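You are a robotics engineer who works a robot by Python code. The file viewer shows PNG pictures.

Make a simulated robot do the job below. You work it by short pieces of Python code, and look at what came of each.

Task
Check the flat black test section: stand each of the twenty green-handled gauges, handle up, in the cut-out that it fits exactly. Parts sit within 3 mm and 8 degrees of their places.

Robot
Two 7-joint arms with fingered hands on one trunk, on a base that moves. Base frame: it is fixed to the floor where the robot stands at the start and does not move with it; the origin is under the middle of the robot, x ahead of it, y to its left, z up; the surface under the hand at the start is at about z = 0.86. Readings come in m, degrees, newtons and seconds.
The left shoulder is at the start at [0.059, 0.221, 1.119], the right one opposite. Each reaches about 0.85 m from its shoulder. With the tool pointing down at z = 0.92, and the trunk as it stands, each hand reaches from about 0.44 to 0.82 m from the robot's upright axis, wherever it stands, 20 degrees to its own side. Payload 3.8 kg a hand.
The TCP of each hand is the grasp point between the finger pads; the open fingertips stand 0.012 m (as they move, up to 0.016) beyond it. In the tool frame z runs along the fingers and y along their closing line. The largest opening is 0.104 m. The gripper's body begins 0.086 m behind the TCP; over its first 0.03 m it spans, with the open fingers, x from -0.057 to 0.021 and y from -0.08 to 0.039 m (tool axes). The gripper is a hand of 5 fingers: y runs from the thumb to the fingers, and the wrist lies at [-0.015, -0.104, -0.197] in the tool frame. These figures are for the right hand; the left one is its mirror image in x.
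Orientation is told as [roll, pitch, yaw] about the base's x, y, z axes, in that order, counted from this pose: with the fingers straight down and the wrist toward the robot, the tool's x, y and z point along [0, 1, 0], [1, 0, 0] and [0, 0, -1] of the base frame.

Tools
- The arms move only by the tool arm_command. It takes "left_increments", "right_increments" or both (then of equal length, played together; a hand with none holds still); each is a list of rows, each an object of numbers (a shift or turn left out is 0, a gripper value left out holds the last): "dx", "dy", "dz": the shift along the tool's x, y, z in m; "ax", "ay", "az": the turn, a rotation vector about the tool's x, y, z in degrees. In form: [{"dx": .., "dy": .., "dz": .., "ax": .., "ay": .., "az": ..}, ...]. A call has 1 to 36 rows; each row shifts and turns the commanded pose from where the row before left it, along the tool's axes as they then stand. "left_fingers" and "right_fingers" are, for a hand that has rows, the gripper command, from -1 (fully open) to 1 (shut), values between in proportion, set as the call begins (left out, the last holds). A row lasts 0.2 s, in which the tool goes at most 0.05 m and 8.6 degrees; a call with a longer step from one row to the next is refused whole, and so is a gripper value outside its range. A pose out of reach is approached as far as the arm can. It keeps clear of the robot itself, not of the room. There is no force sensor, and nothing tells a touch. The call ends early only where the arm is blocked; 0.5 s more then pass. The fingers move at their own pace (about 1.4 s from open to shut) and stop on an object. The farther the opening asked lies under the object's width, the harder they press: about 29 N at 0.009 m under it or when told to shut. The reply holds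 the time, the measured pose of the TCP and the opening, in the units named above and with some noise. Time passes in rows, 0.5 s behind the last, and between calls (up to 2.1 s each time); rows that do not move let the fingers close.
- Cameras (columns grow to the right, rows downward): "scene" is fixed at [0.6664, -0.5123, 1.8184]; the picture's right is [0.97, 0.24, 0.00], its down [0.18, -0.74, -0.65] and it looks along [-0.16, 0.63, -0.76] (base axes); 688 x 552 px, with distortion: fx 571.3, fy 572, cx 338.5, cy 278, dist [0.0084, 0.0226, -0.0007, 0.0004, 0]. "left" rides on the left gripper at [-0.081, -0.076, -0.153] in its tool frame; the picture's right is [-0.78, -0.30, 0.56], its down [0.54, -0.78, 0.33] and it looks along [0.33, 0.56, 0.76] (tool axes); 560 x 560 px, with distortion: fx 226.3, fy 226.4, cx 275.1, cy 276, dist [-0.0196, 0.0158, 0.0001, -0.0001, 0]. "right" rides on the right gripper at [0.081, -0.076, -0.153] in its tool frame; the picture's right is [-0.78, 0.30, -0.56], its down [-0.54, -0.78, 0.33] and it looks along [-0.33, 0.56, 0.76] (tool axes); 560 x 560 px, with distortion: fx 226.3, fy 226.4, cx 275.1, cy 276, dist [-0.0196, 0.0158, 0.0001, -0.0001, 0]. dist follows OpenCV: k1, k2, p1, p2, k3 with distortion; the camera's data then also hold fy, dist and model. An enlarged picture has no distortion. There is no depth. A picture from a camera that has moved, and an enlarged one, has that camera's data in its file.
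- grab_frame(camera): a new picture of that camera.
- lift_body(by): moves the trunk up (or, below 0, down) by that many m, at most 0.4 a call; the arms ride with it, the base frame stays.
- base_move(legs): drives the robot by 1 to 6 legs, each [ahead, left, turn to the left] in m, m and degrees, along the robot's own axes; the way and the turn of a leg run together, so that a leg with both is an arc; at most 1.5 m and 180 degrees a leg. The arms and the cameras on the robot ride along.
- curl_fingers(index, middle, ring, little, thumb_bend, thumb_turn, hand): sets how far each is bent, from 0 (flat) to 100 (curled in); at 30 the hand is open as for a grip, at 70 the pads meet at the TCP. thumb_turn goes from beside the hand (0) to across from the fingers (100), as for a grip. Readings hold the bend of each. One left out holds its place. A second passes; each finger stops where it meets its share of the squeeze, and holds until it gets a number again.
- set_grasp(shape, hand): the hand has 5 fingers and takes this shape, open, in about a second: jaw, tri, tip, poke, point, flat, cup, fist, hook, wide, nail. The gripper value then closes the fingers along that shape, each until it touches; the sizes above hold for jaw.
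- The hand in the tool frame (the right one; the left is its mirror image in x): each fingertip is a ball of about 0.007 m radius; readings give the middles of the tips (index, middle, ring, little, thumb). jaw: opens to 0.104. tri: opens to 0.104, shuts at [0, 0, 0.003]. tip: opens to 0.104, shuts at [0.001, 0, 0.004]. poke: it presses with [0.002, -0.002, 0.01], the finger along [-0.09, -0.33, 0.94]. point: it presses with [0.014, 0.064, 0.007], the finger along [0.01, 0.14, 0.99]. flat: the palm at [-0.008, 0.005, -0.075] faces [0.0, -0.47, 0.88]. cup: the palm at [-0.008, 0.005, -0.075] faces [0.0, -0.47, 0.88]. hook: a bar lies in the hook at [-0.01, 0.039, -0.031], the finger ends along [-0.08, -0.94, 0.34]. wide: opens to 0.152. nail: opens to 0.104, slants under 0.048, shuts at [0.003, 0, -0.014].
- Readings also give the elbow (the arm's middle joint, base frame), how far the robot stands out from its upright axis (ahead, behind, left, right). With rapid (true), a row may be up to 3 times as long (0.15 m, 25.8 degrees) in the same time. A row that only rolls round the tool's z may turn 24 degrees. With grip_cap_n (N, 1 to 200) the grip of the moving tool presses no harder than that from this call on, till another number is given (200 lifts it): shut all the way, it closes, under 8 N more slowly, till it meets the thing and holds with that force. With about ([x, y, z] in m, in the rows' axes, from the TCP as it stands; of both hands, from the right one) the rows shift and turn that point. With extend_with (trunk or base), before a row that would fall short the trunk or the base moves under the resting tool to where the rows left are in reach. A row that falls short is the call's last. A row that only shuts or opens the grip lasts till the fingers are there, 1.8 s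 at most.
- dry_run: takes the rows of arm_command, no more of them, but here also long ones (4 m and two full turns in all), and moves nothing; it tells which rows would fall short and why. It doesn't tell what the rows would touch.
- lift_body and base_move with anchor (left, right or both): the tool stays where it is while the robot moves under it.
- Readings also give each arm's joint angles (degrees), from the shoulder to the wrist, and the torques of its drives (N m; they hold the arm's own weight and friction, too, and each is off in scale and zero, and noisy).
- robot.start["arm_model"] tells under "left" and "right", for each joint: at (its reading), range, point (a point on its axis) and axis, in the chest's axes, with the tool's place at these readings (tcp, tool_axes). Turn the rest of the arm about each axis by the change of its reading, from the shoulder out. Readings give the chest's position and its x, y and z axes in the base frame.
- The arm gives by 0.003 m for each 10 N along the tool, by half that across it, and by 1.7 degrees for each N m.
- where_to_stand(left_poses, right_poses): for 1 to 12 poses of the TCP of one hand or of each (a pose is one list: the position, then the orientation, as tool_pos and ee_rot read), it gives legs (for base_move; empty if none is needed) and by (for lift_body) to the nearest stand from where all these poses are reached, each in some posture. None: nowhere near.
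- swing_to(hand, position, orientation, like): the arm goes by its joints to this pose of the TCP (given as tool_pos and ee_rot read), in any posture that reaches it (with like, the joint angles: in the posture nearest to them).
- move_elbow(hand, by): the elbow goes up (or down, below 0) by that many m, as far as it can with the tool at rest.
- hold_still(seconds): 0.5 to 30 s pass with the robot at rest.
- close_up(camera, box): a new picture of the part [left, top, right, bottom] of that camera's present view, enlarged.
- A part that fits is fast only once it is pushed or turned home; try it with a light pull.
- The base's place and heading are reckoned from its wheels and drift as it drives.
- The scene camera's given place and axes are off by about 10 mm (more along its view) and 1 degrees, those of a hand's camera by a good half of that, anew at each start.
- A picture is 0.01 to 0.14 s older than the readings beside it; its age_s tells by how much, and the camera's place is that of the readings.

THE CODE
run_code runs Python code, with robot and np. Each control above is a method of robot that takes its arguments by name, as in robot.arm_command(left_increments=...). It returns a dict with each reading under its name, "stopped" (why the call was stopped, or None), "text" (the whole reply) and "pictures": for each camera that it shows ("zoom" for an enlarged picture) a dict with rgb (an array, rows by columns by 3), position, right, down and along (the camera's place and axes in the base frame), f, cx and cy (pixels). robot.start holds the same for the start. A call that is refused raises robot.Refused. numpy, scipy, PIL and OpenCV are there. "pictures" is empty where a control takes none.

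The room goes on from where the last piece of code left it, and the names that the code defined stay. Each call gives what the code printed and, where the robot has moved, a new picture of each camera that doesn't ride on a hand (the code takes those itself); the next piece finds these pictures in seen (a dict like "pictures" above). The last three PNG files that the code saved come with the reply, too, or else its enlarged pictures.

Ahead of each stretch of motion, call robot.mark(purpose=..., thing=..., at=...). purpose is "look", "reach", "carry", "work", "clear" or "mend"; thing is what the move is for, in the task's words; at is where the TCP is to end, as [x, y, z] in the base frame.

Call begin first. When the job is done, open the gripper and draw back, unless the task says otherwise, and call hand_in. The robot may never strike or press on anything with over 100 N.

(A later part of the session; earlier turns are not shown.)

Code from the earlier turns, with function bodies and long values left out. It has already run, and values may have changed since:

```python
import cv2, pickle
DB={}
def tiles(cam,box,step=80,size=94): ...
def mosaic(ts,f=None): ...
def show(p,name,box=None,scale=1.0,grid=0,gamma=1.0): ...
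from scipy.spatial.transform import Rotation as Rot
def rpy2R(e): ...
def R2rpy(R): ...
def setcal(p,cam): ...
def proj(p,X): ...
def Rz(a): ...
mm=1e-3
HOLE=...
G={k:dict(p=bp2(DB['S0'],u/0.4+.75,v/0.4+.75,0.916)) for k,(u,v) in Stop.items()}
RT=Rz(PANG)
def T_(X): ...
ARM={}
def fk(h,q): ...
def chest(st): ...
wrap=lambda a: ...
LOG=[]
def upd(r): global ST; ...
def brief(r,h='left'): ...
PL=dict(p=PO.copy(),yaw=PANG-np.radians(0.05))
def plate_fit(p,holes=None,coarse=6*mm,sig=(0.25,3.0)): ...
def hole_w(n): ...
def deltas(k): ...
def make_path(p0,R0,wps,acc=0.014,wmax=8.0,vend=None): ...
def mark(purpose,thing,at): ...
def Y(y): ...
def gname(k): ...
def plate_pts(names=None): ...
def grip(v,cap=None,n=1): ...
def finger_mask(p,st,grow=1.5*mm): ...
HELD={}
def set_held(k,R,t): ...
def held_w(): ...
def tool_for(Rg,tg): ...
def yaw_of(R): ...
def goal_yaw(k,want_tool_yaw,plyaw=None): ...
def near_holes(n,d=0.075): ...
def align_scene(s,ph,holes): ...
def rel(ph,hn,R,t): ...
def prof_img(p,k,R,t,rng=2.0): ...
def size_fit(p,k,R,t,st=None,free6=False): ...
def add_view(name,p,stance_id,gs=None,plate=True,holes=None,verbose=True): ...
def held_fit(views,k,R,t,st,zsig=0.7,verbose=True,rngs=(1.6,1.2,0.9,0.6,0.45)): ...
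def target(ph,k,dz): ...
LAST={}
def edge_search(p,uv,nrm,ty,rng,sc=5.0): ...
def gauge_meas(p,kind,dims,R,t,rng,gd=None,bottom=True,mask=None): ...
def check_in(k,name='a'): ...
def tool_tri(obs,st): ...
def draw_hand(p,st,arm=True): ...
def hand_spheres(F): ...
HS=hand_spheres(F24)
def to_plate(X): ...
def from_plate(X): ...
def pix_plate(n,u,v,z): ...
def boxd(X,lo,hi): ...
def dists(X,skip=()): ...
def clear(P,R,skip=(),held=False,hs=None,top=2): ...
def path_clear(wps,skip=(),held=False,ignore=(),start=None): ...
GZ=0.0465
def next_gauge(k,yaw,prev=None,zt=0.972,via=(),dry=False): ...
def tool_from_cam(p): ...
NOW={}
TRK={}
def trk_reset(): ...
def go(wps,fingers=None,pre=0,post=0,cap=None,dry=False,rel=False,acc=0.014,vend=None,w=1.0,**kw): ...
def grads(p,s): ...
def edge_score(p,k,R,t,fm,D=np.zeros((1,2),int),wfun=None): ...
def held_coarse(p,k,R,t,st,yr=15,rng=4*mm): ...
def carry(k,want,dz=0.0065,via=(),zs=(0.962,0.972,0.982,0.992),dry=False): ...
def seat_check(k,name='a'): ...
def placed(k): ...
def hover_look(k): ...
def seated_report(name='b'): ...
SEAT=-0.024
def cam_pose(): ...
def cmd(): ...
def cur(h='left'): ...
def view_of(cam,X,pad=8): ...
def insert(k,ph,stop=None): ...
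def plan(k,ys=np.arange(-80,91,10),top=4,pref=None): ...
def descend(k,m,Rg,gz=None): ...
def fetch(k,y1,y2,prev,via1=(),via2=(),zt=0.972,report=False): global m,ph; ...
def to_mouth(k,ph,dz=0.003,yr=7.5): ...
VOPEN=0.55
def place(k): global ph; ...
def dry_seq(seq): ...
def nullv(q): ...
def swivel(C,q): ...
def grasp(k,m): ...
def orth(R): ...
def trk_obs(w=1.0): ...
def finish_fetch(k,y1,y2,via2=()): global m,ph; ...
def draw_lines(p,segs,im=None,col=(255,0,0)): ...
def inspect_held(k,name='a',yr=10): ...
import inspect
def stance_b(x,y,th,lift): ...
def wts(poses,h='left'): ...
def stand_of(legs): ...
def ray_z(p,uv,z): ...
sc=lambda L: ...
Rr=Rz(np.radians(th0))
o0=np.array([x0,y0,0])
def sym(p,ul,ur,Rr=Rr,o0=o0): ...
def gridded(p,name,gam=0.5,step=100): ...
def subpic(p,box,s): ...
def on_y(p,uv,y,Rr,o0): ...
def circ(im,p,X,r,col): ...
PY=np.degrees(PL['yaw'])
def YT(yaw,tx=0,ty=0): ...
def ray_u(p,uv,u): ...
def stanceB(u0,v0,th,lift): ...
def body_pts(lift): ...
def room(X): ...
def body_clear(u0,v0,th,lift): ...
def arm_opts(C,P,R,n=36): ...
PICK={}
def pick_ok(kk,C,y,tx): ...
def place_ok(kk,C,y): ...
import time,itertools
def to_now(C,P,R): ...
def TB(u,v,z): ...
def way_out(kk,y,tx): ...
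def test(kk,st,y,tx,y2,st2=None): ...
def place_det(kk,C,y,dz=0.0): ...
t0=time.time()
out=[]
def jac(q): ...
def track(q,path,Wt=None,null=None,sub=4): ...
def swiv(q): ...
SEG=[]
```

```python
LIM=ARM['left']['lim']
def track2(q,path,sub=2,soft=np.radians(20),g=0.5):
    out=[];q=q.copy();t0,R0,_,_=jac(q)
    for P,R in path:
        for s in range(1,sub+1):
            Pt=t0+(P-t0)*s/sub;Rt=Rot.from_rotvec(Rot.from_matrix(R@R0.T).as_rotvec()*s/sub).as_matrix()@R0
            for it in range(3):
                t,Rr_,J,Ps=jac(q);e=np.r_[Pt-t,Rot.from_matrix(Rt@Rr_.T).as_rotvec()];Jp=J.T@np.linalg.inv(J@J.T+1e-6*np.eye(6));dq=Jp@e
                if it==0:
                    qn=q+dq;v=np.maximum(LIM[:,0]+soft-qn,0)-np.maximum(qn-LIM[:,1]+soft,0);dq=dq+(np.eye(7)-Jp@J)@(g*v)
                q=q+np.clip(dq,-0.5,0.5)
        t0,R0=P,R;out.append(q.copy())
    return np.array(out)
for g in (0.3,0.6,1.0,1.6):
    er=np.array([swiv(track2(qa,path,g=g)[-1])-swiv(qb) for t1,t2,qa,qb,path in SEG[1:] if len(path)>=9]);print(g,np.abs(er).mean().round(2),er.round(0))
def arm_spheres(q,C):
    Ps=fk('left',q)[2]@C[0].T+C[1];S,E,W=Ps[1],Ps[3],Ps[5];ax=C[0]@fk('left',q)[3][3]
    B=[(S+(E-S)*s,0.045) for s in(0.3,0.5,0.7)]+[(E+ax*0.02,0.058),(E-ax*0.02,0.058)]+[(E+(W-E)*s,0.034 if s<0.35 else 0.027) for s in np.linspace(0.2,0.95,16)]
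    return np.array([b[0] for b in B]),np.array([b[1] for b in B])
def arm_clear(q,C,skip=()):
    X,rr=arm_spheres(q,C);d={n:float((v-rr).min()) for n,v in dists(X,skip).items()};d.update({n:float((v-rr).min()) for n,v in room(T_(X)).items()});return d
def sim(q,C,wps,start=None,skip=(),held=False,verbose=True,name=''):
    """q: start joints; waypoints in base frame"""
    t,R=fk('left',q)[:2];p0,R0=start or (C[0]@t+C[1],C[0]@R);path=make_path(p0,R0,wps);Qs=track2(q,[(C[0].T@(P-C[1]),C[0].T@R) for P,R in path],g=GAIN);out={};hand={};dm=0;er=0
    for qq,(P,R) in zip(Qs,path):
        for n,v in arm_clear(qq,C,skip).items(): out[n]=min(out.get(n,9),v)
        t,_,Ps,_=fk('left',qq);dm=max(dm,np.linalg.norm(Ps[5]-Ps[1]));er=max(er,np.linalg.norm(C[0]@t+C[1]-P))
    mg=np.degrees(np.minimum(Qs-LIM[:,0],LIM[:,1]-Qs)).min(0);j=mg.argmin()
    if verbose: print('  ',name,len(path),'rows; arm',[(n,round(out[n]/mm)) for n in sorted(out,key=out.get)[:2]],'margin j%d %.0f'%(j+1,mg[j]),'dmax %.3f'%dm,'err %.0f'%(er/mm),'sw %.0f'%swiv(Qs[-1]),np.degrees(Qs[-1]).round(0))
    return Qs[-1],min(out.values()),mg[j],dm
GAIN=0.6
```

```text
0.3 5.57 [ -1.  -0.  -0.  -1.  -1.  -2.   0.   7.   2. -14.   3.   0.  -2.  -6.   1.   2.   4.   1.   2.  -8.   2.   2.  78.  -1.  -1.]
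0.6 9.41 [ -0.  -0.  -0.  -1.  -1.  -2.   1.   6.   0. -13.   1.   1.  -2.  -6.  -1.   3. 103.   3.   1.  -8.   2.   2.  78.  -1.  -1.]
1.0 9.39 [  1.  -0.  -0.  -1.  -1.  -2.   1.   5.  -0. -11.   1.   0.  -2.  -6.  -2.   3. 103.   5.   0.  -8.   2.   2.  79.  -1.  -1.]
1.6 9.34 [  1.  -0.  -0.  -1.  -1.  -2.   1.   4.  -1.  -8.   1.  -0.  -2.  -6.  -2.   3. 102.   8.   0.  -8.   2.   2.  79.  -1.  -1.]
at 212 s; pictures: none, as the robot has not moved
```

```python
GAIN=0.5
def q_for(C,P,R,sw0):
    d,Q,E,mg,sw=arm_opts(C,P,R,144);ok=(np.abs(Q[:,4])<150)&(Q[:,5]<0)
    if not ok.any(): return None
    return np.radians(Q[ok][np.abs(sw[ok]-sw0).argmin()])
def route(kk,y,tx):
    """waypoints from the lifted grasp to free air"""
    P=G[kk]['p']+[0,0,GZ];R=YT(y,tx)
    if kk=='e': return [(P+[0,0,0.055],R)]
    if kk in 'nr': return [(P+[0,0,0.04],R),(TB(0.76,0.185,0.965),Y(min(y,35)))]
    return [(P+[0,0,0.04],R),(TB(0.915,0.24,0.965),Y(50)),(TB(0.86,0.185,0.965),Y(40)),(TB(0.74,0.185,0.965),Y(35))]
def cycle(kk,st,y,tx,y2,sw0=50,verbose=True):
    C=stanceB(*st);P=G[kk]['p']+[0,0,GZ];R=YT(y,tx);H=hole_w(G[kk]['hole']);R2=YT(y2,-3);q=q_for(C,P,R,sw0)
    if q is None: print('no pick');return
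    w=[(a,b,0.04,0.04) for a,b in route(kk,y,tx)]+[(H+[0,0,0.08],R2,0.025,0.04),(H+[0,0,SEAT+GZ],R2,0,0.015)]
    return sim(q,C,w,skip=(kk,),name='%s %s %s>%s sw0 %d'%(kk,st,y,y2,sw0),verbose=verbose)
for sw0 in(50,75):
    for st in((0.07,-0.1,-25,0.05),(0.07,-0.15,-35,0.1),(0.085,-0.175,-42,-0.04),(0.07,-0.15,-45,0.03)): cycle('n',st,40,0,15,sw0)
    for st in((0.085,-0.175,-42,-0.04),(0.08,-0.15,-45,0),(0.07,-0.15,-55,0.04)): cycle('r',st,15,-3,62,sw0)
    for st in((0.09,0.05,-35,-0.04),(0.08,0.03,-45,0),(0.07,0.03,-55,0.04)): cycle('o',st,62,-3,-4,sw0)
    for st in((0.09,0.05,-35,-0.04),(0.08,0.06,-45,0),(0.07,0.08,-55,0.04)): cycle('p',st,78,-2,17,sw0)
```

```text
n (0.07, -0.1, -25, 0.05) 40>15 sw0 50 23 rows; arm [('b', 52), ('g', 60)] margin j4 16 dmax 0.581 err 0 sw 36 [-37.   7. 102. 111.  80. -91. -46.]
   n (0.07, -0.15, -35, 0.1) 40>15 sw0 50 23 rows; arm [('k', 72), ('a', 86)] margin j1 18 dmax 0.583 err 0 sw 43 [-44.   5. 105.  91.  82. -85. -59.]
   n (0.085, -0.175, -42, -0.04) 40>15 sw0 50 23 rows; arm [('plate', -17), ('slab', -16)] margin j1 8 dmax 0.551 err 0 sw 35 [ -53.   12.  127.   68.   89. -101.  -64.]
   n (0.07, -0.15, -45, 0.03) 40>15 sw0 50 23 rows; arm [('plate', 6), ('slab', 15)] margin j6 15 dmax 0.548 err 0 sw 36 [-47.   4. 123.  81.  83. -96. -62.]
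   r (0.085, -0.175, -42, -0.04) 15>62 sw0 50 22 rows; arm [('slab', -37), ('table', -36)] margin j6 4 dmax 0.604 err 0 sw 30 [-35.  -4. 125. 120.  61. -92.  -1.]
   r (0.08, -0.15, -45, 0) 15>62 sw0 50 22 rows; arm [('slab', -16), ('table', -15)] margin j6 11 dmax 0.601 err 0 sw 26 [-26.  -8. 126. 126.  52. -94.  -5.]
   r (0.07, -0.15, -55, 0.04) 15>62 sw0 50 22 rows; arm [('slab', 24), ('table', 25)] margin j2 11 dmax 0.617 err 0 sw 25 [-22. -11. 134. 120.  47. -89. -11.]
   o (0.09, 0.05, -35, -0.04) 62>-4 sw0 50 25 rows; arm [('plate', -58), ('j', -56)] margin j4 1 dmax 0.577 err 0 sw 40 [-44.  -1. 111. 127. 102. -96. -40.]
   o (0.08, 0.03, -45, 0) 62>-4 sw0 50 25 rows; arm [('b', -44), ('t', -44)] margin j4 5 dmax 0.584 err 0 sw 42 [-43.  -7. 113. 118.  96. -96. -49.]
   o (0.07, 0.03, -55, 0.04) 62>-4 sw0 50 25 rows; arm [('b', -37), ('k', -34)] margin j4 8 dmax 0.595 err 0 sw 39 [-37. -12. 120. 112.  88. -98. -56.]
   p (0.09, 0.05, -35, -0.04) 78>17 sw0 50 28 rows; arm [('j', -58), ('plate', -56)] margin j4 1 dmax 0.594 err 0 sw 34 [-38.  -0. 115. 126.  89. -94. -27.]
   p (0.08, 0.06, -45, 0) 78>17 sw0 50 28 rows; arm [('g', -54), ('c', -39)] margin j4 1 dmax 0.598 err 0 sw 33 [-34.  -8. 120. 123.  81. -96. -33.]
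   p (0.07, 0.08, -55, 0.04) 78>17 sw0 50 28 rows; arm [('g', -33), ('t', -16)] margin j4 1 dmax 0.604 err 0 sw 28 [-25. -12. 128. 122.  72. -98. -40.]
   n (0.07, -0.1, -25, 0.05) 40>15 sw0 75 23 rows; arm [('sign1', 91), ('a', 137)] margin j2 -27 dmax 0.581 err 0 sw 103 [  85.  171. -107.  111.  131.  -42.  -61.]
   n (0.07, -0.15, -35, 0.1) 40>15 sw0 75 23 rows; arm [('sign1', 94), ('sign2', 146)] margin j2 -3 dmax 0.583 err 0 sw -177 [  41.  134. -145.   91.   62.   55.   41.]
   n (0.085, -0.175, -42, -0.04) 40>15 sw0 75 23 rows; arm [('plate', 1), ('slab', 19)] margin j1 8 dmax 0.551 err 0 sw 35 [ -53.   12.  127.   68.   89. -101.  -64.]
   n (0.07, -0.15, -45, 0.03) 40>15 sw0 75 23 rows; arm [('k', 37), ('plate', 41)] margin j1 15 dmax 0.548 err 0 sw 37 [-47.   4. 123.  81.  84. -96. -62.]
   r (0.085, -0.175, -42, -0.04) 15>62 sw0 75 22 rows; arm [('slab', -25), ('table', -25)] margin j6 8 dmax 0.604 err 0 sw 31 [-35.  -5. 125. 120.  61. -92.  -1.]
   r (0.08, -0.15, -45, 0) 15>62 sw0 75 22 rows; arm [('plate', -10), ('slab', -3)] margin j6 15 dmax 0.601 err 0 sw 26 [-26.  -8. 126. 126.  52. -93.  -5.]
   r (0.07, -0.15, -55, 0.04) 15>62 sw0 75 22 rows; arm [('sign1', 40), ('table', 50)] margin j2 8 dmax 0.617 err 0 sw 27 [-24. -13. 132. 120.  48. -88. -10.]
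   o (0.09, 0.05, -35, -0.04) 62>-4 sw0 75 25 rows; arm [('slab', 13), ('table', 15)] margin j2 -26 dmax 0.577 err 0 sw 18 [ 155.  173.  -62.  127.   91. -114.  -38.]
   o (0.08, 0.03, -45, 0) 62>-4 sw0 75 25 rows; arm [('slab', -12), ('table', -10)] margin j2 -40 dmax 0.584 err 0 sw 16 [ 157.  175.  -54.  118.   80. -117.  -50.]
   o (0.07, 0.03, -55, 0.04) 62>-4 sw0 75 25 rows; arm [('b', -23), ('t', -13)] margin j4 8 dmax 0.595 err 0 sw 39 [-38. -12. 120. 112.  88. -98. -56.]
   p (0.09, 0.05, -35, -0.04) 78>17 sw0 75 28 rows; arm [('slab', -1), ('table', 1)] margin j2 -24 dmax 0.594 err 0 sw 13 [ 159.  171.  -59.  126.   77. -112.  -29.]
   p (0.08, 0.06, -45, 0) 78>17 sw0 75 28 rows; arm [('slab', -34), ('table', -32)] margin j2 -45 dmax 0.598 err 0 sw 10 [ 164.  175.  -51.  123.   67. -114.  -39.]
   p (0.07, 0.08, -55, 0.04) 78>17 sw0 75 28 rows; arm [('g', -3), ('j', -1)] margin j4 1 dmax 0.604 err 0 sw 28 [-25. -12. 128. 122.  72. -98. -40.]
at 212 s; pictures: none, as the robot has not moved
```

```python
p=DB['body']
def robo(X): Z=(X-o0)@Rr;return np.c_[np.degrees(np.arctan2(Z[:,1],Z[:,0])).round(0),np.hypot(Z[:,0],Z[:,1]).round(3)].tolist()
for z in(0.15,0.22): print('shell z',z,robo(ray_z(p,[(243,940),(240,980),(255,1060),(285,1150),(305,1210),(680,648),(830,643)],z)))
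def ray_v(p,uv,v):
    uv=np.atleast_2d(uv).astype(float);d=T_(np.c_[(uv[:,0]-p['cx'])/p['f'],(uv[:,1]-p['cy'])/p['f'],np.ones(len(uv))]@p['R'].T);t=T_(p['t']);return t+d*((v-t[1])/d[:,1])[:,None]
print('cab corner',ray_v(p,[(787,303),(660,0)],0.527).round(3),'caster',T_(ray_z(p,[(750,322)],0.0)).round(3))
print('handle back',ray_v(p,[(663,146),(592,0)],0.527).round(3),'front',ray_v(p,[(661,178),(661,196)],0.505).round(3))
ts=tiles('right',[0,440,200,560]);pm=setcal(mosaic(ts,f=900),'right');DB['baseR']=pm;gridded(pm,'w2',gam=0.55)
ts=tiles('scene',[0,20,215,330]);pm=setcal(mosaic(ts,f=2000),'scene');DB['cab']=pm;gridded(pm,'w1',gam=0.55)
```

```text
shell z 0.15 [[-163.0, 0.321], [-158.0, 0.311], [-148.0, 0.284], [-134.0, 0.259], [-124.0, 0.252], [127.0, 0.284], [104.0, 0.289]]
shell z 0.22 [[-159.0, 0.283], [-154.0, 0.275], [-142.0, 0.254], [-127.0, 0.238], [-116.0, 0.237], [123.0, 0.245], [99.0, 0.259]]
cab corner [[-0.009  0.527  0.123]
 [-0.022  0.527  0.51 ]] caster [[-0.076  0.595  0.   ]]
handle back [[-0.061  0.527  0.341]
 [-0.071  0.527  0.512]] front [[-0.063  0.505  0.328]
 [-0.068  0.505  0.305]]
at 212 s; pictures: w2.png, w1.png
```

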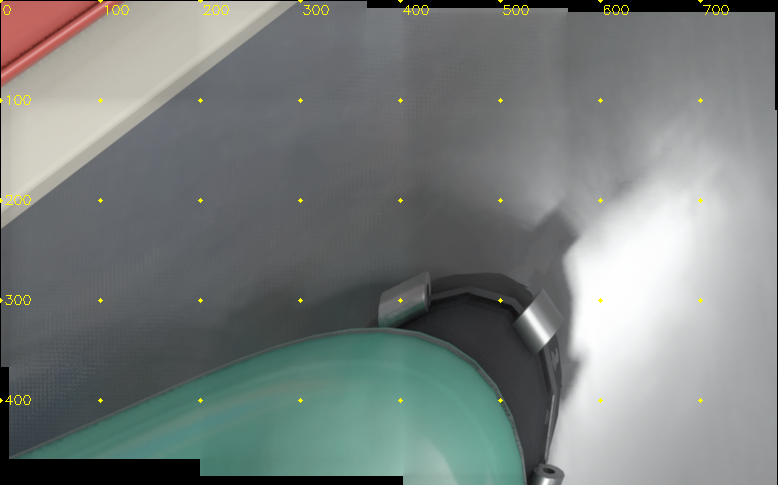

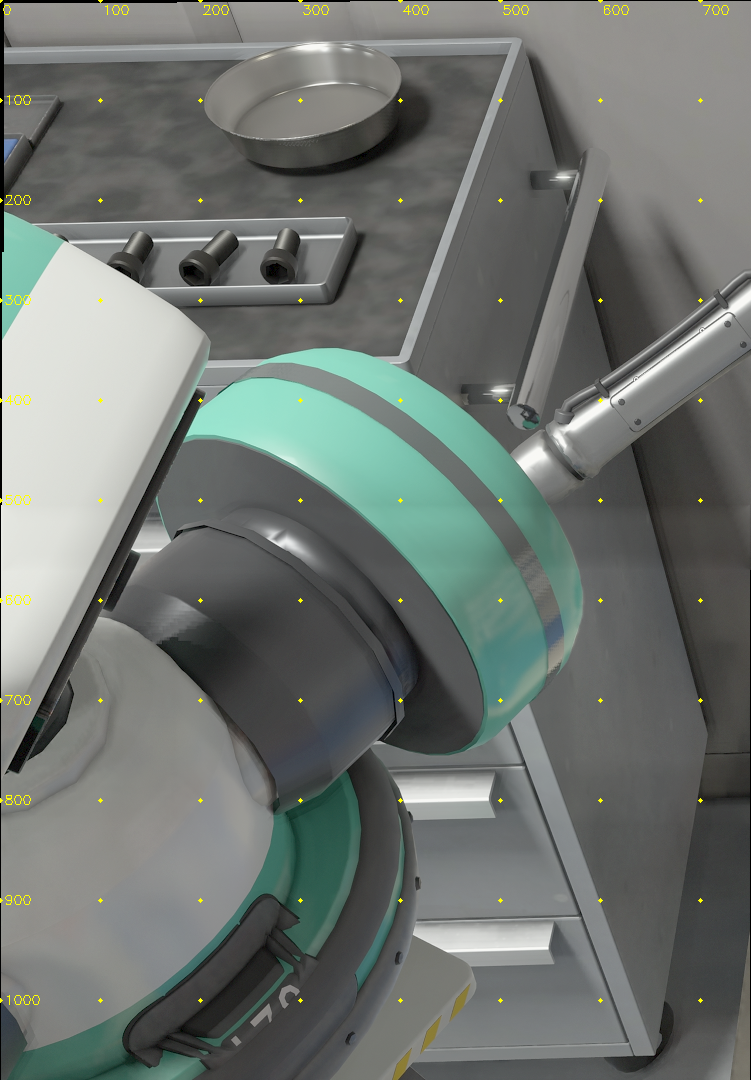

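```python
OFF=dict(R=np.eye(3),t=np.zeros(3));RAW=dict(ST)
def fix_st(r):
    s=dict(r);R,t=OFF['R'],OFF['t']
    for a in('left_tool_pos','left_elbow','right_tool_pos','right_elbow','chest position'): s[a]=(R@r[a]+t).round(4).tolist()
    for a in('left_ee_rot','right_ee_rot'): s[a]=np.round(R2rpy(R@rpy2R(r[a])),2).tolist()
    s['chest axes']=(np.array(r['chest axes'])@R.T).tolist();x,y,h=r['robot x, y, heading'];p=R@[x,y,0]+t;s['robot x, y, heading']=[round(float(p[0]),4),round(float(p[1]),4),round(float(h+np.degrees(yaw_of(R))),2)];return s
def upd(r):
    global ST,RAW
    RAW=r;ST=fix_st(r);LOG.append({a:v for a,v in ST.items() if a!='pictures'});return ST
def fixpic(p,cam):
    if cam=='scene': return p
    q=dict(p);q['position']=OFF['R']@p['position']+OFF['t']
    for a in('right','down','along'): q[a]=OFF['R']@p[a]
    return q
def gf(cam): return fixpic(robot.grab_frame(camera=cam)['pictures'][cam],cam)
def zoom(cam,box,name=None,save=True): return fixpic(robot.close_up(camera=cam,box=[int(b) for b in box])['pictures']['zoom'],cam)
def cam_pose():
    if NOW.get('id')!=len(LOG): NOW.clear();NOW.update(id=len(LOG),pose=tool_from_cam(gf('left')))
    return NOW['pose'][0].copy(),NOW['pose'][1].copy()
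def _view_of(cam,X,pad=8):
    p=setcal(gf(cam),cam);Z=(np.atleast_2d(X)-p['t'])@p['R'];Z=Z[Z[:,2]>0.02];K=np.array([[p['f'],0,p['cx']],[0,p['fy'],p['cy']],[0,0,1]])
    uv=cv2.projectPoints(Z,np.zeros(3),np.zeros(3),K,np.array(p['dist'],float))[0][:,0];W,H=(688,552) if cam=='scene' else (560,560)
    lo=np.clip(uv.min(0)-pad,0,[W-1,H-1]);hi=np.clip(uv.max(0)+pad,0,[W,H]);sw,sh=(115,92) if cam=='scene' else (94,94);c=(lo+hi)/2;lo=np.minimum(lo,c-[sw/2,sh/2]);hi=np.maximum(hi,c+[sw/2,sh/2])
    lo=np.clip(lo,0,[W-sw,H-sh]);hi=np.clip(hi,[sw,sh],[W,H]);m=setcal(mosaic(tiles(cam,[lo[0],lo[1],hi[0],hi[1]])),cam);m['st']={a:v for a,v in ST.items() if a!='pictures'};m['raw']=p['rgb'];return m
def drift(seen_p,map_p,dyaw=0.0):
    """what is seen at seen_p, turned by dyaw, really lies at map_p"""
    global ST
    D=Rz(-dyaw);t=np.r_[(map_p-D@seen_p)[:2],0];OFF['R']=D@OFF['R'];OFF['t']=D@OFF['t']+t;ST=fix_st(RAW)
    TRK['obs']=[(a,b,D@c+t,D@d,w) for a,b,c,d,w in TRK['obs']];NOW['pose']=(D@NOW['pose'][0]+t,D@NOW['pose'][1]);NOW.pop('fused',None)
    print('drift mended: mm',((map_p-seen_p)[:2]/mm).round(1),'deg %.2f'%np.degrees(-dyaw),'| stand',stand_now())
def stand_now():
    x,y,h=ST['robot x, y, heading'];u=T_([x,y,0]);return (round(float(u[0]),4),round(float(u[1]),4),round(float(h-PY),2),round(-ST['trunk travel left (down, up)'][0]-0.199,3))
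def leg_to(a,b):
    dth=np.radians(b[2]-a[2]);d=Rz(np.radians(a[2]))[:2,:2].T@[b[0]-a[0],b[1]-a[1]]
    V=np.eye(2) if abs(dth)<1e-6 else np.array([[np.sin(dth),np.cos(dth)-1],[1-np.cos(dth),np.sin(dth)]])/dth
    return [*map(float,np.linalg.solve(V,d).round(4)),float(round(b[2]-a[2],2))]
def along_leg(a,leg,n=16):
    out=[]
    for s in np.linspace(0,1,n):
        dth=np.radians(leg[2])*s;V=np.eye(2) if abs(dth)<1e-6 else np.array([[np.sin(dth),np.cos(dth)-1],[1-np.cos(dth),np.sin(dth)]])/dth
        d=Rz(np.radians(a[2]))[:2,:2]@V@(np.array(leg[:2])*s);out.append((a[0]+d[0],a[1]+d[1],a[2]+leg[2]*s,a[3]))
    return out
def body_pts(lift):
    B=[];zp=0.875+1.1*lift;xk=0.165-0.27*lift-0.024;zk=0.70+0.9*lift
    for y in(-0.137,0.137):
        B+=[(0.08,y,zp,0),(0.08,y,zp-0.025,0),(-0.15,y,zp,0),(-0.15,y,zp-0.025,0),(xk,np.sign(y)*0.115,zk,0.028),(-0.19,np.sign(y)*0.12,0.45+0.3*lift,0.03)]
        for s in np.linspace(0,1,8): B+=[(xk+(-0.06-xk)*s,np.sign(y)*0.085,zk+(zp-0.03-zk)*s,0.026),(xk+(-0.19-xk)*s,np.sign(y)*0.112,zk+(0.45+0.3*lift-zk)*s,0.03)]
    for a in np.arange(0,360,5):
        r=0.248+0.078*np.exp(-((wrap(np.radians(a-60)*3)/3/np.radians(29))**2));B.append((r*np.cos(np.radians(a)),r*np.sin(np.radians(a)),0.15,0))
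    return np.array(B)
def room(X):
    return dict(slab=boxd(X,np.array([0.255,-0.6,0.83]),np.array([1,0.655,0.86])),rail=boxd(X,np.array([0.28,-0.58,0.745]),np.array([1,0.63,0.83])),leg=boxd(X,np.array([0.28,0.59,0]),np.array([0.97,0.635,0.83])),
      cab=np.minimum.reduce([boxd(X,np.array([-0.8,0.525,0]),np.array([-0.005,1,0.99])),boxd(X,np.array([-0.8,0.5,0.29]),np.array([-0.05,1,0.99])),boxd(X,np.array([-0.01,0.53,0.86]),np.array([0.065,1,1.0]))]))
def tcp_of(q,C): t,R=fk('left',q)[:2];return C[0]@t+C[1],C[0]@R
def sim_leg(q,a,b,skip=(),held=False,name='leg'):
    leg=leg_to(a,b);out={};bc=(999,)
    for st in along_leg(a,leg):
        C=stanceB(*st);bc=min(bc,body_clear(*st));P,R=tcp_of(q,C)
        for n,v in list(clear(P,R,skip,held,top=4))+[('arm:'+n,round(v/mm)) for n,v in arm_clear(q,C,skip).items()]: out[n]=min(out.get(n,1e9),v)
    print('  ',name,leg,'body',bc,[(n,out[n]) for n in sorted(out,key=out.get)[:3]],'hand ends at',T_(P).round(3),'yaw %.0f'%R2rpy(R)[2]);return q
def sim2(q,st,wps,skip=(),held=False,name=''):
    C=stanceB(*st);r=sim(q,C,wps,skip=skip,name=name);print('       hand',path_clear(wps,skip,held,ignore=('table',) if held else (),start=tcp_of(q,C)));return r[0]
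def fake_held(kk,y,tx):
    R=YT(y,tx);P=G[kk]['p']+[0,0,GZ];HELD.update(k=kk,R=R.T@Rz(G[kk]['yaw']),t=R.T@(G[kk]['p']-P))
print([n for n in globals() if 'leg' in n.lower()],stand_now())
H0=dict(HELD);q=np.radians(ST['left_joint angles']);S0=stand_now();Sn=(0.06,-0.1,-27,S0[3]);p0,R0=cur()
q=sim2(q,S0,[(p0+[0,0,0.024],R0,0.002,0.012),(p0+[0,0,0.06],R0,0,0.04)],skip=('c',),name='lift')
sim_leg(q,S0,Sn)
for y1 in (35,45):
    Pn=G['n']['p']+[0,0,GZ];R1=YT(y1,-2)
    q1=sim2(q,Sn,[(TB(0.74,0.175,0.972),R1,0.06,0.045),(Pn+[0,0,0.06],R1,0.02,0.04),(Pn,R1,0,0.012)],skip=('n',),name='to n')
    fake_held('n',y1,-2);H=hole_w('C3');R2=YT(y1-24,-3)
    q2=sim2(q1,Sn,[(Pn+[0,0,0.012],R1,0.002,0.012),(Pn+[0,0,0.06],R1,0.03,0.035),(TB(0.74,0.175,0.975),R1,0.06,0.045),(np.r_[H[:2],0.985],R2,0.025,0.04),(H+[0,0,0.055],R2,0,0.015)],skip=('n',),held=True,name='n to C3')
    print('seated',clear(H+[0,0,SEAT+GZ],R2,skip=('n',),top=3))
HELD.update(H0)
```

```text
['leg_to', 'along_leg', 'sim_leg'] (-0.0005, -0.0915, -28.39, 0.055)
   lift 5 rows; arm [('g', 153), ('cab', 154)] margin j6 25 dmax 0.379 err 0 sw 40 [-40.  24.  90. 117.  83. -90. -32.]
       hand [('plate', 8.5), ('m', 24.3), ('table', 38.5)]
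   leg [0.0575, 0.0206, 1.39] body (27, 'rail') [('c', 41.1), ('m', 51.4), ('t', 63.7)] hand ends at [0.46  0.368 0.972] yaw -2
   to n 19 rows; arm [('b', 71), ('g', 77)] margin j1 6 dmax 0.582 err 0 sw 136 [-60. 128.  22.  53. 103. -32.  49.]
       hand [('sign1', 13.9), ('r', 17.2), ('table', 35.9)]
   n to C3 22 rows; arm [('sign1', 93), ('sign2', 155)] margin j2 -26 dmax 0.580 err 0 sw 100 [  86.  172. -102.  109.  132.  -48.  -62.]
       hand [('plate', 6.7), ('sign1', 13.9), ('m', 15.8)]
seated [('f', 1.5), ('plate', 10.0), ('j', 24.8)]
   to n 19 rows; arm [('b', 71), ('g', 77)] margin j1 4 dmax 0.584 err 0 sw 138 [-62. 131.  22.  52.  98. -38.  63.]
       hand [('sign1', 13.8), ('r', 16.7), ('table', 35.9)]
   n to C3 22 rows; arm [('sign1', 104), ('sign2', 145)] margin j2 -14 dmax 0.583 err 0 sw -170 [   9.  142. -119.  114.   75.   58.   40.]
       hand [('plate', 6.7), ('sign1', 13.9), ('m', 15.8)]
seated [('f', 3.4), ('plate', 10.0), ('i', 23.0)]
at 212 s; pictures: none, as the robot has not moved
```

```python
Gs={a:dict(b) for a,b in G.items()}
for kk in 'nerop'+'q':
    H=hole_w(G[kk]['hole'])+[0,0,SEAT+GZ];print(kk,G[kk]['hole'],np.round(deltas(kk)),[(y,)+[c for c in clear(H,YT(y,-3),skip=(kk,),top=3) if c[0] not in('plate','table')][0] for y in range(-80,111,10)]);placed(kk)
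for a in Gs: G[a].clear();G[a].update(Gs[a])
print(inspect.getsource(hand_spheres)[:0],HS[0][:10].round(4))
```

```text
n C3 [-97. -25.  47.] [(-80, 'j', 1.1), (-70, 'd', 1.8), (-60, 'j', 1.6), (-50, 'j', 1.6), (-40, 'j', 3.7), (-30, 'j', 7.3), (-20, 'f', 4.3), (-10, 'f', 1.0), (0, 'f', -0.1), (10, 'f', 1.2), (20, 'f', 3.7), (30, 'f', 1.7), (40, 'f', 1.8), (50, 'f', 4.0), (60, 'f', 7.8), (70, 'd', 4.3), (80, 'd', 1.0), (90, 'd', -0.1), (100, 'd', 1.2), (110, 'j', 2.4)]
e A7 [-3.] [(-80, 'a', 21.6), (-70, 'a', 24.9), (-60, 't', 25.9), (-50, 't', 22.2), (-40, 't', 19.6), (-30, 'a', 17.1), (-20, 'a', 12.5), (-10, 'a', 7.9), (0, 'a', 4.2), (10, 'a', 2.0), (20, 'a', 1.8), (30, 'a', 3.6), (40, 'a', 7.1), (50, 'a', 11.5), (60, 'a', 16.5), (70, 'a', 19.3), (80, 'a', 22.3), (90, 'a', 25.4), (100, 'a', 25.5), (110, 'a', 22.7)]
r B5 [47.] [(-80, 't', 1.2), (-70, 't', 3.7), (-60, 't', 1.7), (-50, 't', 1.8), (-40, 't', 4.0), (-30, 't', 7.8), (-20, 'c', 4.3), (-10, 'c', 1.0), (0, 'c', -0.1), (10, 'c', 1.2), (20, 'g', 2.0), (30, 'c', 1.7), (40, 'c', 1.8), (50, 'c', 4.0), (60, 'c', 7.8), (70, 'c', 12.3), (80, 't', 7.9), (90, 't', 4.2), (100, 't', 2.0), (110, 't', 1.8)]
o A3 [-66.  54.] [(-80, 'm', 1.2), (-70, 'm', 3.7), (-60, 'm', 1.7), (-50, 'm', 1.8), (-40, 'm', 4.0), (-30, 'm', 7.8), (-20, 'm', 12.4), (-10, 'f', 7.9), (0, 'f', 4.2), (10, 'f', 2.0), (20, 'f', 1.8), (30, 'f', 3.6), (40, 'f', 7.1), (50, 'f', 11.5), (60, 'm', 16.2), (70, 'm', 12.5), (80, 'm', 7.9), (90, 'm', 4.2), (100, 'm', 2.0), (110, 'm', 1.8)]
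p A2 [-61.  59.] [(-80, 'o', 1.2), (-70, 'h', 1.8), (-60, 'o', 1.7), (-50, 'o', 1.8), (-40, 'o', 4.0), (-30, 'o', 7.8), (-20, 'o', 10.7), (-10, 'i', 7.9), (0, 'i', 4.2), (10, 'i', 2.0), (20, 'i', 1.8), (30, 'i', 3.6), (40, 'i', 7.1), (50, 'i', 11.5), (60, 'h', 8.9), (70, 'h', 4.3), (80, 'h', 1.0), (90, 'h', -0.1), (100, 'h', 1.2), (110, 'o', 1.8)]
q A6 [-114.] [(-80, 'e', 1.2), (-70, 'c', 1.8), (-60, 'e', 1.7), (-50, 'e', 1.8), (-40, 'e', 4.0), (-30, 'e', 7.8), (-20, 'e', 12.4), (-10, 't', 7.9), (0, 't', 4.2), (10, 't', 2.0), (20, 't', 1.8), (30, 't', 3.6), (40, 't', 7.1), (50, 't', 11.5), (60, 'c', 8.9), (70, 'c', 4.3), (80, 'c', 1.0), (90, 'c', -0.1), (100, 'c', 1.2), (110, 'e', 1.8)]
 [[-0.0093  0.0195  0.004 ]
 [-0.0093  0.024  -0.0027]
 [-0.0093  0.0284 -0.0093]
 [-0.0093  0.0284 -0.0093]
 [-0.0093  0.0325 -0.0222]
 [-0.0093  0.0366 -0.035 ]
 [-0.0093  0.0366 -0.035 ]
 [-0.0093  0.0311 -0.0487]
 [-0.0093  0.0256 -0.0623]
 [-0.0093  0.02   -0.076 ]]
at 212 s; pictures: none, as the robot has not moved
```

```python
H0=dict(HELD);q=np.radians(ST['left_joint angles']);p0,R0=cur()
q=sim2(q,S0,[(p0+[0,0,0.024],R0,0.002,0.012),(p0+[0,0,0.06],R0,0,0.04)],skip=('c',),name='lift')
y1=18;Pn=G['n']['p']+[0,0,GZ];R1=YT(y1,-2);H=hole_w('C3');R2=YT(y1+47,-3)
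for Sn in ((0.06,-0.1,-27,S0[3]),(0.065,-0.07,-24,S0[3])):
  for via in ((0.55,0.12),(0.5,0.08),(0.6,0.15)):
    print(Sn,via,body_clear(*Sn))
    q1=sim2(q,Sn,[(TB(*via,0.972),YT(5),0.12,0.045),(TB(0.76,0.165,0.972),R1,0.06,0.045),(Pn+[0,0,0.06],R1,0.02,0.04),(Pn,R1,0,0.012)],skip=('n',),name='to n')
    fake_held('n',y1,-2)
    q2=sim2(q1,Sn,[(Pn+[0,0,0.012],R1,0.002,0.012),(Pn+[0,0,0.06],R1,0.03,0.035),(TB(0.76,0.165,0.975),R1,0.06,0.045),(TB(via[0]+0.03,via[1]+0.08,0.985),YT(30),0.1,0.045),(np.r_[H[:2],0.985],R2,0.025,0.04),(H+[0,0,0.055],R2,0,0.015)],skip=('n',),held=True,name='n to C3')
HELD.update(H0)
```

```text
lift 5 rows; arm [('g', 153), ('cab', 154)] margin j6 25 dmax 0.379 err 0 sw 40 [-40.  24.  90. 117.  83. -90. -32.]
       hand [('plate', 8.5), ('m', 24.3), ('table', 38.5)]
(0.06, -0.1, -27, 0.055) (0.55, 0.12) (27, 'rail')
   to n 21 rows; arm [('sign1', 68), ('b', 68)] margin j1 5 dmax 0.586 err 0 sw 133 [-61. 124.  25.  50. 124. -27.  13.]
       hand [('sign1', 14.3), ('r', 14.3), ('table', 35.9)]
   n to C3 22 rows; arm [('sign1', 73), ('sign2', 169)] margin j2 -28 dmax 0.585 err 0 sw 131 [  56.  171. -110.  132.   51.  -15.   74.]
       hand [('plate', 6.7), ('r', 14.3), ('sign1', 14.3)]
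(0.06, -0.1, -27, 0.055) (0.5, 0.08) (27, 'rail')
   to n 22 rows; arm [('b', 63), ('sign1', 68)] margin j4 -4 dmax 0.586 err 0 sw 133 [-61. 124.  25.  50. 124. -27.  13.]
       hand [('sign1', 14.3), ('r', 14.3), ('table', 35.9)]
   n to C3 23 rows; arm [('sign1', 73), ('sign2', 169)] margin j2 -30 dmax 0.585 err 0 sw 130 [  56.  171. -109.  132.   53.  -16.   73.]
       hand [('plate', 6.7), ('r', 14.3), ('sign1', 14.3)]
(0.06, -0.1, -27, 0.055) (0.6, 0.15) (27, 'rail')
   to n 20 rows; arm [('sign1', 67), ('b', 74)] margin j1 5 dmax 0.586 err 0 sw 133 [-61. 124.  25.  50. 123. -27.  13.]
       hand [('sign1', 14.3), ('r', 14.3), ('table', 35.9)]
   n to C3 22 rows; arm [('sign1', 73), ('sign2', 169)] margin j2 -27 dmax 0.585 err 0 sw 131 [  55.  171. -110.  132.   51.  -15.   75.]
       hand [('plate', 6.7), ('r', 14.3), ('sign1', 14.3)]
(0.065, -0.07, -24, 0.055) (0.55, 0.12) (24, 'rail')
   to n 22 rows; arm [('sign1', 67), ('g', 79)] margin j4 2 dmax 0.584 err 0 sw 135 [-63. 131.  27.  52. 120. -27.  20.]
       hand [('sign1', 14.3), ('r', 14.3), ('table', 35.9)]
   n to C3 22 rows; arm [('sign1', 73), ('sign2', 170)] margin j2 -30 dmax 0.583 err 0 sw 125 [  60.  173. -106.  139.   48.  -22.   75.]
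       hand [('plate', 6.7), ('r', 14.3), ('sign1', 14.3)]
(0.065, -0.07, -24, 0.055) (0.5, 0.08) (24, 'rail')
   to n 23 rows; arm [('sign1', 67), ('g', 73)] margin j4 -7 dmax 0.584 err 0 sw 135 [-63. 131.  26.  52. 120. -27.  20.]
       hand [('sign1', 14.3), ('r', 14.3), ('table', 35.9)]
   n to C3 23 rows; arm [('sign1', 73), ('sign2', 170)] margin j2 -32 dmax 0.583 err 0 sw 123 [  61.  173. -106.  139.   50.  -24.   73.]
       hand [('plate', 6.7), ('r', 14.3), ('sign1', 14.3)]
(0.065, -0.07, -24, 0.055) (0.6, 0.15) (24, 'rail')
   to n 21 rows; arm [('sign1', 67), ('g', 80)] margin j1 3 dmax 0.584 err 0 sw 135 [-63. 131.  27.  52. 119. -27.  20.]
       hand [('sign1', 14.3), ('r', 14.3), ('table', 35.9)]
   n to C3 22 rows; arm [('sign1', 73), ('sign2', 170)] margin j2 -30 dmax 0.583 err 0 sw 126 [  58.  172. -106.  139.   47.  -22.   77.]
       hand [('plate', 6.7), ('r', 14.3), ('sign1', 14.3)]
at 212 s; pictures: none, as the robot has not moved
```

```python
def dry_multi(segs):
    """segs: list of (stance,[(P,R,n)...]) in base frame"""
    seq=[]
    for st,w in segs:
        C=stanceB(*st);C0=stanceB(*stand_now());M=C0[0]@C[0].T
        seq+=[(M@(P-C[1])+C0[1],M@R,n) for P,R,n in w]
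    return dry_seq(seq)[:230]
GAIN=0.0;H0=dict(HELD);q0=np.radians(ST['left_joint angles']);p0,R0=cur()
q=sim2(q0,S0,[(p0+[0,0,0.024],R0,0.002,0.012),(p0+[0,0,0.06],R0,0,0.04)],skip=('c',),name='lift')
Pe=G['e']['p']+[0,0,GZ]
for Sn in ((0.06,-0.1,-27,S0[3]),(0.06,-0.12,-33,S0[3]),(0.06,-0.14,-38,S0[3])):
    print(Sn,body_clear(*Sn))
    q1=sim2(q,Sn,[(TB(0.76,0.165,0.972),R1,0.06,0.045),(Pn+[0,0,0.06],R1,0.02,0.04),(Pn,R1,0,0.012)],skip=('n',),name='to n')
    fake_held('n',y1,-2)
    q2=sim2(q1,Sn,[(Pn+[0,0,0.012],R1,0.002,0.012),(Pn+[0,0,0.06],R1,0.03,0.035),(TB(0.76,0.165,0.975),R1,0.06,0.045),(np.r_[H[:2],0.985],R2,0.025,0.04),(H+[0,0,0.022],R2,0,0.015)],skip=('n',),held=True,name='n to C3')
    print('   DRY',dry_multi([(S0,[(p0+[0,0,0.06],R0,1)]),(Sn,[(TB(0.76,0.165,0.972),R1,6),(Pn+[0,0,0.06],R1,2),(Pn,R1,2),(Pn+[0,0,0.06],R1,2),(TB(0.76,0.165,0.975),R1,2),(np.r_[H[:2],0.985],R2,8),(H+[0,0,0.022],R2,2),(H+[0,0,0.085],R2,1),(Pe+[0,0,0.06],YT(50,-2),6),(Pe,YT(50,-2),2)])]))
HELD.update(H0)
```

```text
lift 5 rows; arm [('g', 153), ('cab', 154)] margin j6 25 dmax 0.379 err 0 sw 40 [-40.  24.  90. 117.  83. -90. -32.]
       hand [('plate', 8.5), ('m', 24.3), ('table', 38.5)]
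(0.06, -0.1, -27, 0.055) (27, 'rail')
   to n 19 rows; arm [('sign1', 67), ('b', 72)] margin j1 1 dmax 0.586 err 0 sw 124 [-65. 121.  36.  50. 112. -30.  16.]
       hand [('sign1', 14.3), ('r', 14.3), ('table', 35.9)]
   n to C3 25 rows; arm [('b', 49), ('k', 55)] margin j1 2 dmax 0.585 err 0 sw 34 [-32.  -4.  97. 130.  43. -82.   5.]
       hand [('plate', 0.0), ('d', 6.4), ('f', 9.9)]
   DRY every row is in reach
(0.06, -0.12, -33, 0.055) (23, 'rail')
   to n 17 rows; arm [('k', 56), ('b', 58)] margin j1 12 dmax 0.578 err 0 sw 119 [-54. 109.  28.  55. 109. -30.  14.]
       hand [('sign1', 14.3), ('r', 14.3), ('table', 35.9)]
   n to C3 25 rows; arm [('k', 35), ('b', 44)] margin j4 12 dmax 0.577 err 0 sw 33 [-32.  -5. 105. 123.  46. -81.  -0.]
       hand [('plate', 0.0), ('d', 6.4), ('f', 9.9)]
   DRY every row is in reach
(0.06, -0.14, -38, 0.055) (22, 'rail')
   to n 16 rows; arm [('k', 47), ('plate', 61)] margin j6 26 dmax 0.576 err 0 sw 108 [-39.  97.  21.  56. 101. -34.  11.]
       hand [('sign1', 14.3), ('r', 14.3), ('table', 35.9)]
   n to C3 25 rows; arm [('k', 36), ('plate', 46)] margin j4 17 dmax 0.574 err 0 sw 35 [-34.  -5. 111. 116.  49. -79.  -4.]
       hand [('plate', 0.0), ('d', 6.4), ('f', 9.9)]
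   DRY every row is in reach
at 212 s; pictures: scene
```

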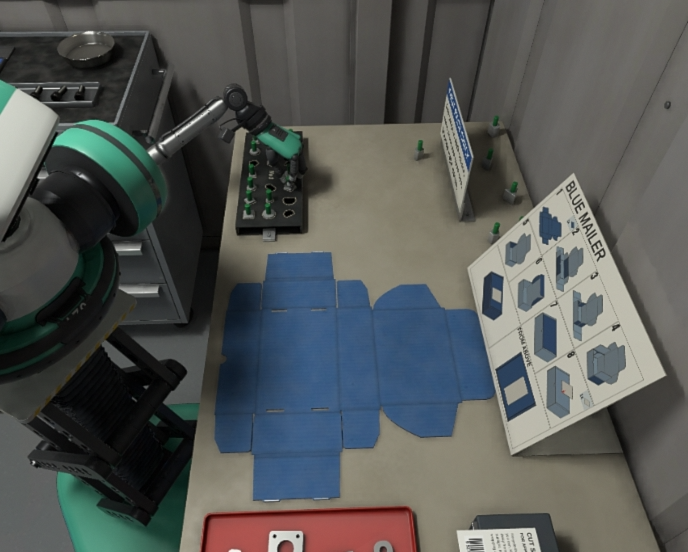

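```python
H0=dict(HELD)
for Sn in ((0.055,-0.125,-34,S0[3]),(0.06,-0.14,-38,S0[3])):
  sim_leg(q,S0,Sn)
  for GAIN in (0.0,0.3):
   for via,via2 in (([],[]),([(TB(0.64,0.34,0.985),YT(10),0.12,0.045)],[(TB(0.66,0.33,0.99),YT(30),0.1,0.045),(TB(0.5,0.48,0.995),YT(50),0.1,0.045)])):
    print(Sn,GAIN,len(via))
    q1=sim2(q,Sn,via+[(TB(0.76,0.165,0.972),R1,0.06,0.045),(Pn+[0,0,0.06],R1,0.02,0.04),(Pn,R1,0,0.012)],skip=('n',),name='to n')
    fake_held('n',y1,-2)
    q2=sim2(q1,Sn,[(Pn+[0,0,0.012],R1,0.002,0.012),(Pn+[0,0,0.06],R1,0.03,0.035),(TB(0.76,0.165,0.975),R1,0.06,0.045)]+via2+[(np.r_[H[:2],0.985],R2,0.025,0.04),(H+[0,0,0.053],R2,0,0.015)],skip=('n',),held=True,name='n to C3')
HELD.update(H0)
```

```text
leg [0.0649, 0.0001, -5.61] body (28, 'rail') [('c', 41.1), ('m', 54.4), ('t', 63.3)] hand ends at [0.509 0.29  0.972] yaw -9
(0.055, -0.125, -34, 0.055) 0.0 0
   to n 17 rows; arm [('k', 56), ('b', 61)] margin j1 11 dmax 0.582 err 0 sw 119 [-55. 108.  28.  53. 112. -31.  11.]
       hand [('sign1', 14.3), ('r', 14.3), ('table', 35.9)]
   n to C3 23 rows; arm [('k', 34), ('b', 47)] margin j1 13 dmax 0.581 err 0 sw 33 [-34.  -1. 109. 123.  48. -85.   1.]
       hand [('plate', 4.7), ('r', 14.3), ('sign1', 14.3)]
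(0.055, -0.125, -34, 0.055) 0.0 1
   to n 18 rows; arm [('sign1', 67), ('k', 68)] margin j1 9 dmax 0.582 err 0 sw 117 [-57. 107.  33.  53. 109. -32.  12.]
       hand [('sign1', 14.3), ('r', 14.3), ('table', 35.9)]
   n to C3 23 rows; arm [('k', 50), ('b', 57)] margin j1 11 dmax 0.581 err 0 sw 29 [-31.  -0. 111. 123.  46. -87.  -1.]
       hand [('plate', 4.7), ('r', 14.3), ('sign1', 14.3)]
(0.055, -0.125, -34, 0.055) 0.3 0
   to n 17 rows; arm [('k', 56), ('b', 61)] margin j1 12 dmax 0.582 err 0 sw 121 [-54. 109.  26.  53. 114. -30.  11.]
       hand [('sign1', 14.3), ('r', 14.3), ('table', 35.9)]
   n to C3 23 rows; arm [('k', 16), ('plate', 21)] margin j4 14 dmax 0.581 err 0 sw 26 [-28.   1. 112. 123.  45. -89.  -2.]
       hand [('plate', 4.7), ('r', 14.3), ('sign1', 14.3)]
(0.055, -0.125, -34, 0.055) 0.3 1
   to n 18 rows; arm [('sign1', 67), ('k', 68)] margin j1 11 dmax 0.582 err 0 sw 119 [-55. 108.  28.  53. 112. -31.  11.]
       hand [('sign1', 14.3), ('r', 14.3), ('table', 35.9)]
   n to C3 23 rows; arm [('k', 33), ('b', 47)] margin j1 14 dmax 0.581 err 0 sw 24 [-26.   2. 113. 123.  43. -91.  -4.]
       hand [('plate', 4.7), ('r', 14.3), ('sign1', 14.3)]
   leg [0.0773, -0.0075, -9.61] body (22, 'rail') [('c', 41.2), ('m', 54.4), ('t', 62.9)] hand ends at [0.542 0.243 0.972] yaw -13
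(0.06, -0.14, -38, 0.055) 0.0 0
   to n 16 rows; arm [('k', 47), ('plate', 61)] margin j6 26 dmax 0.576 err 0 sw 108 [-39.  97.  21.  56. 101. -34.  11.]
       hand [('sign1', 14.3), ('r', 14.3), ('table', 35.9)]
   n to C3 23 rows; arm [('k', 36), ('plate', 47)] margin j4 17 dmax 0.574 err 0 sw 35 [-37.  -3. 114. 117.  51. -83.  -2.]
       hand [('plate', 4.7), ('r', 14.3), ('sign1', 14.3)]
(0.06, -0.14, -38, 0.055) 0.0 1
   to n 17 rows; arm [('k', 59), ('sign1', 67)] margin j1 23 dmax 0.576 err 0 sw 106 [-43.  96.  27.  56.  99. -35.  11.]
       hand [('sign1', 14.3), ('r', 14.3), ('table', 35.9)]
   n to C3 23 rows; arm [('k', 50), ('a', 64)] margin j2 21 dmax 0.574 err 0 sw 31 [-34.  -2. 115. 117.  49. -85.  -3.]
       hand [('plate', 4.7), ('r', 14.3), ('sign1', 14.3)]
(0.06, -0.14, -38, 0.055) 0.3 0
   to n 16 rows; arm [('k', 47), ('plate', 61)] margin j6 26 dmax 0.576 err 0 sw 108 [-39.  97.  21.  56. 101. -34.  11.]
       hand [('sign1', 14.3), ('r', 14.3), ('table', 35.9)]
   n to C3 23 rows; arm [('k', 36), ('plate', 47)] margin j4 17 dmax 0.574 err 0 sw 35 [-37.  -3. 114. 117.  51. -83.  -2.]
       hand [('plate', 4.7), ('r', 14.3), ('sign1', 14.3)]
(0.06, -0.14, -38, 0.055) 0.3 1
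   to n 17 rows; arm [('k', 59), ('sign1', 67)] margin j1 23 dmax 0.576 err 0 sw 106 [-43.  96.  27.  56.  99. -35.  11.]
       hand [('sign1', 14.3), ('r', 14.3), ('table', 35.9)]
   n to C3 23 rows; arm [('k', 50), ('a', 64)] margin j2 21 dmax 0.574 err 0 sw 31 [-34.  -2. 115. 117.  49. -85.  -3.]
       hand [('plate', 4.7), ('r', 14.3), ('sign1', 14.3)]
at 212 s; pictures: none, as the robot has not moved
```

```python
GAIN=0.0
def release(prev,z=0.972,v=None,to=None):
    p0,R0=cur();mark('clear',gname(prev),np.r_[p0[:2],z] if to is None else to[-1][0]);grip(v or VOPEN);p0,R0=cur()
    w=[(p0+[0,0,0.024],R0,0.002,0.012),(np.r_[p0[:2],z],R0,0.035 if to else 0,0.04)]+list(to or [])
    return go(w)
def drive(st,purpose,thing):
    a=stand_now();leg=leg_to(a,st);C0=stanceB(*a);C1=stanceB(*st[:3],a[3]);M=C1[0]@C0[0].T;P=M@(cur()[0]-C0[1])+C1[1]
    mark(purpose,thing,P);t0=ST['t'];r=upd(robot.base_move(legs=[leg]));brief(r);trk_reset();print('leg',leg,'took %.1f s'%(r['t']-t0),'stand',stand_now(),'wanted',st);return r
def reloc_plate(coarse=9*mm,holes=None):
    X=plate_pts(holes or list(HOLE));p=view_of('left',X,pad=3);ph=plate_fit(p,None,coarse=coarse,sig=(0.12,4))
    print('plate',ph['x'].round(2),len(ph['P']),'rms %.2f frac %.2f'%(ph['rms'],ph['frac']),sorted(map(str,set(ph['ids']))));LAST['rp']=p;LAST['rph']=ph
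    im=show(p,None,gamma=0.7).copy()
    for u in proj(p,ph['P']@ph['R'].T+ph['t']): cv2.circle(im,(int(u[0]),int(u[1])),2,(255,0,0),-1)
    show(im,'c',scale=min(1,900/max(im.shape)));return ph
def take_plate(ph,yaw=True):
    c=np.r_[ph['P'].mean(0)[:2],0];drift(ph['R']@c+ph['t'],Rz(PL['yaw'])@c+PL['p'],(yaw_of(ph['R'])-PL['yaw']) if yaw else 0.0)
Sn=(0.06,-0.132,-38,S0[3]);print(body_clear(*Sn))
if release('c'):
    drive(Sn,'reach',gname('n'));ph=reloc_plate()
```

```text
(22, 'rail')
t 213.4 stopped None [0.2903, 0.4672, 0.9139] [-0.2, -2.9, -3.3] w 0.0217 q [-38.2, 17.8, 83.1, 116.1, 78.6, -83.9, -38.3] elb [-0.0431, 0.2781, 0.9826] ch [0.0253, -0.0849, 1.1827]
  tips [[-0.0081, 0.019, 0.0044], [0.0096, 0.0191, 0.0038], [0.0004, -0.0198, 0.0033]] [60.0, 61.0, 96.0, 97.0, 62.0, 100.0]
5 rows; err mm [ 0.2 -0.6 -0.3] deg [0.06 0.01 0.02] | cmd-meas before [-0.4  0.4 -1. ]
t 214.8 stopped None [0.2904, 0.4668, 0.971] [-0.1, -2.9, -3.3] w 0.0217 q [-40.0, 23.0, 90.1, 117.7, 82.8, -89.6, -32.3] elb [-0.0362, 0.3002, 0.9992] ch [0.0253, -0.0849, 1.1827]
t 216.4 stopped None [0.447, 0.3929, 0.9714] [-0.1, -3.0, -12.8] w 0.0217 q [-40.0, 23.0, 90.0, 117.8, 82.8, -89.6, -32.3] elb [0.0951, 0.2829, 0.9984] ch [0.0951, -0.1087, 1.1832]
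leg [0.0729, -0.0006, -9.61] took 1.6 s stand (0.0606, -0.126, -37.79, 0.055) wanted (0.06, -0.132, -38, 0.055)
Traceback (most recent call last):
  File "code132", line 10, in reloc_plate
    X=plate_pts(holes or list(HOLE));p=view_of('left',X,pad=3);ph=plate_fit(p,None,coarse=coarse,sig=(0.12,4))
                                                                  ~~~~~~~~~^^^^^^^^^^^^^^^^^^^^^^^^^^^^^^^^^^^
  File "code29", line 32, in plate_fit
    R0=Rz(PL['yaw']);t0=PL['p'].copy();Rp=R0;tp=plate_coarse(p,R0,t0,holes,coarse) if coarse else t0;x=np.r_[0,0,0,(tp-t0)/mm]
                                                ~~~~~~~~~~~~^^^^^^^^^^^^^^^^^^^^^^
  File "code29", line 22, in plate_coarse
    P=np.vstack([hole_pts(HOLE[n],24)[0] for n in holes or HOLE]);X=np.c_[P,0*P[:,0]]@Rp.T+tp
                 ~~~~~~~~^^^^^^^^^^^^
  File "code10", line 67, in hole_pts
    P,N=shape_pts(h['kind'],h['dims'],n);R=R2(h['ang']);return P@R.T+h['c'],N@R.T
                                           ~~^^^^^^^^^^
TypeError: 'numpy.ndarray' object is not callable
at 216 s; pictures: scene, 1257_zoom.png, 1258_zoom.png, 1259_zoom.png
```

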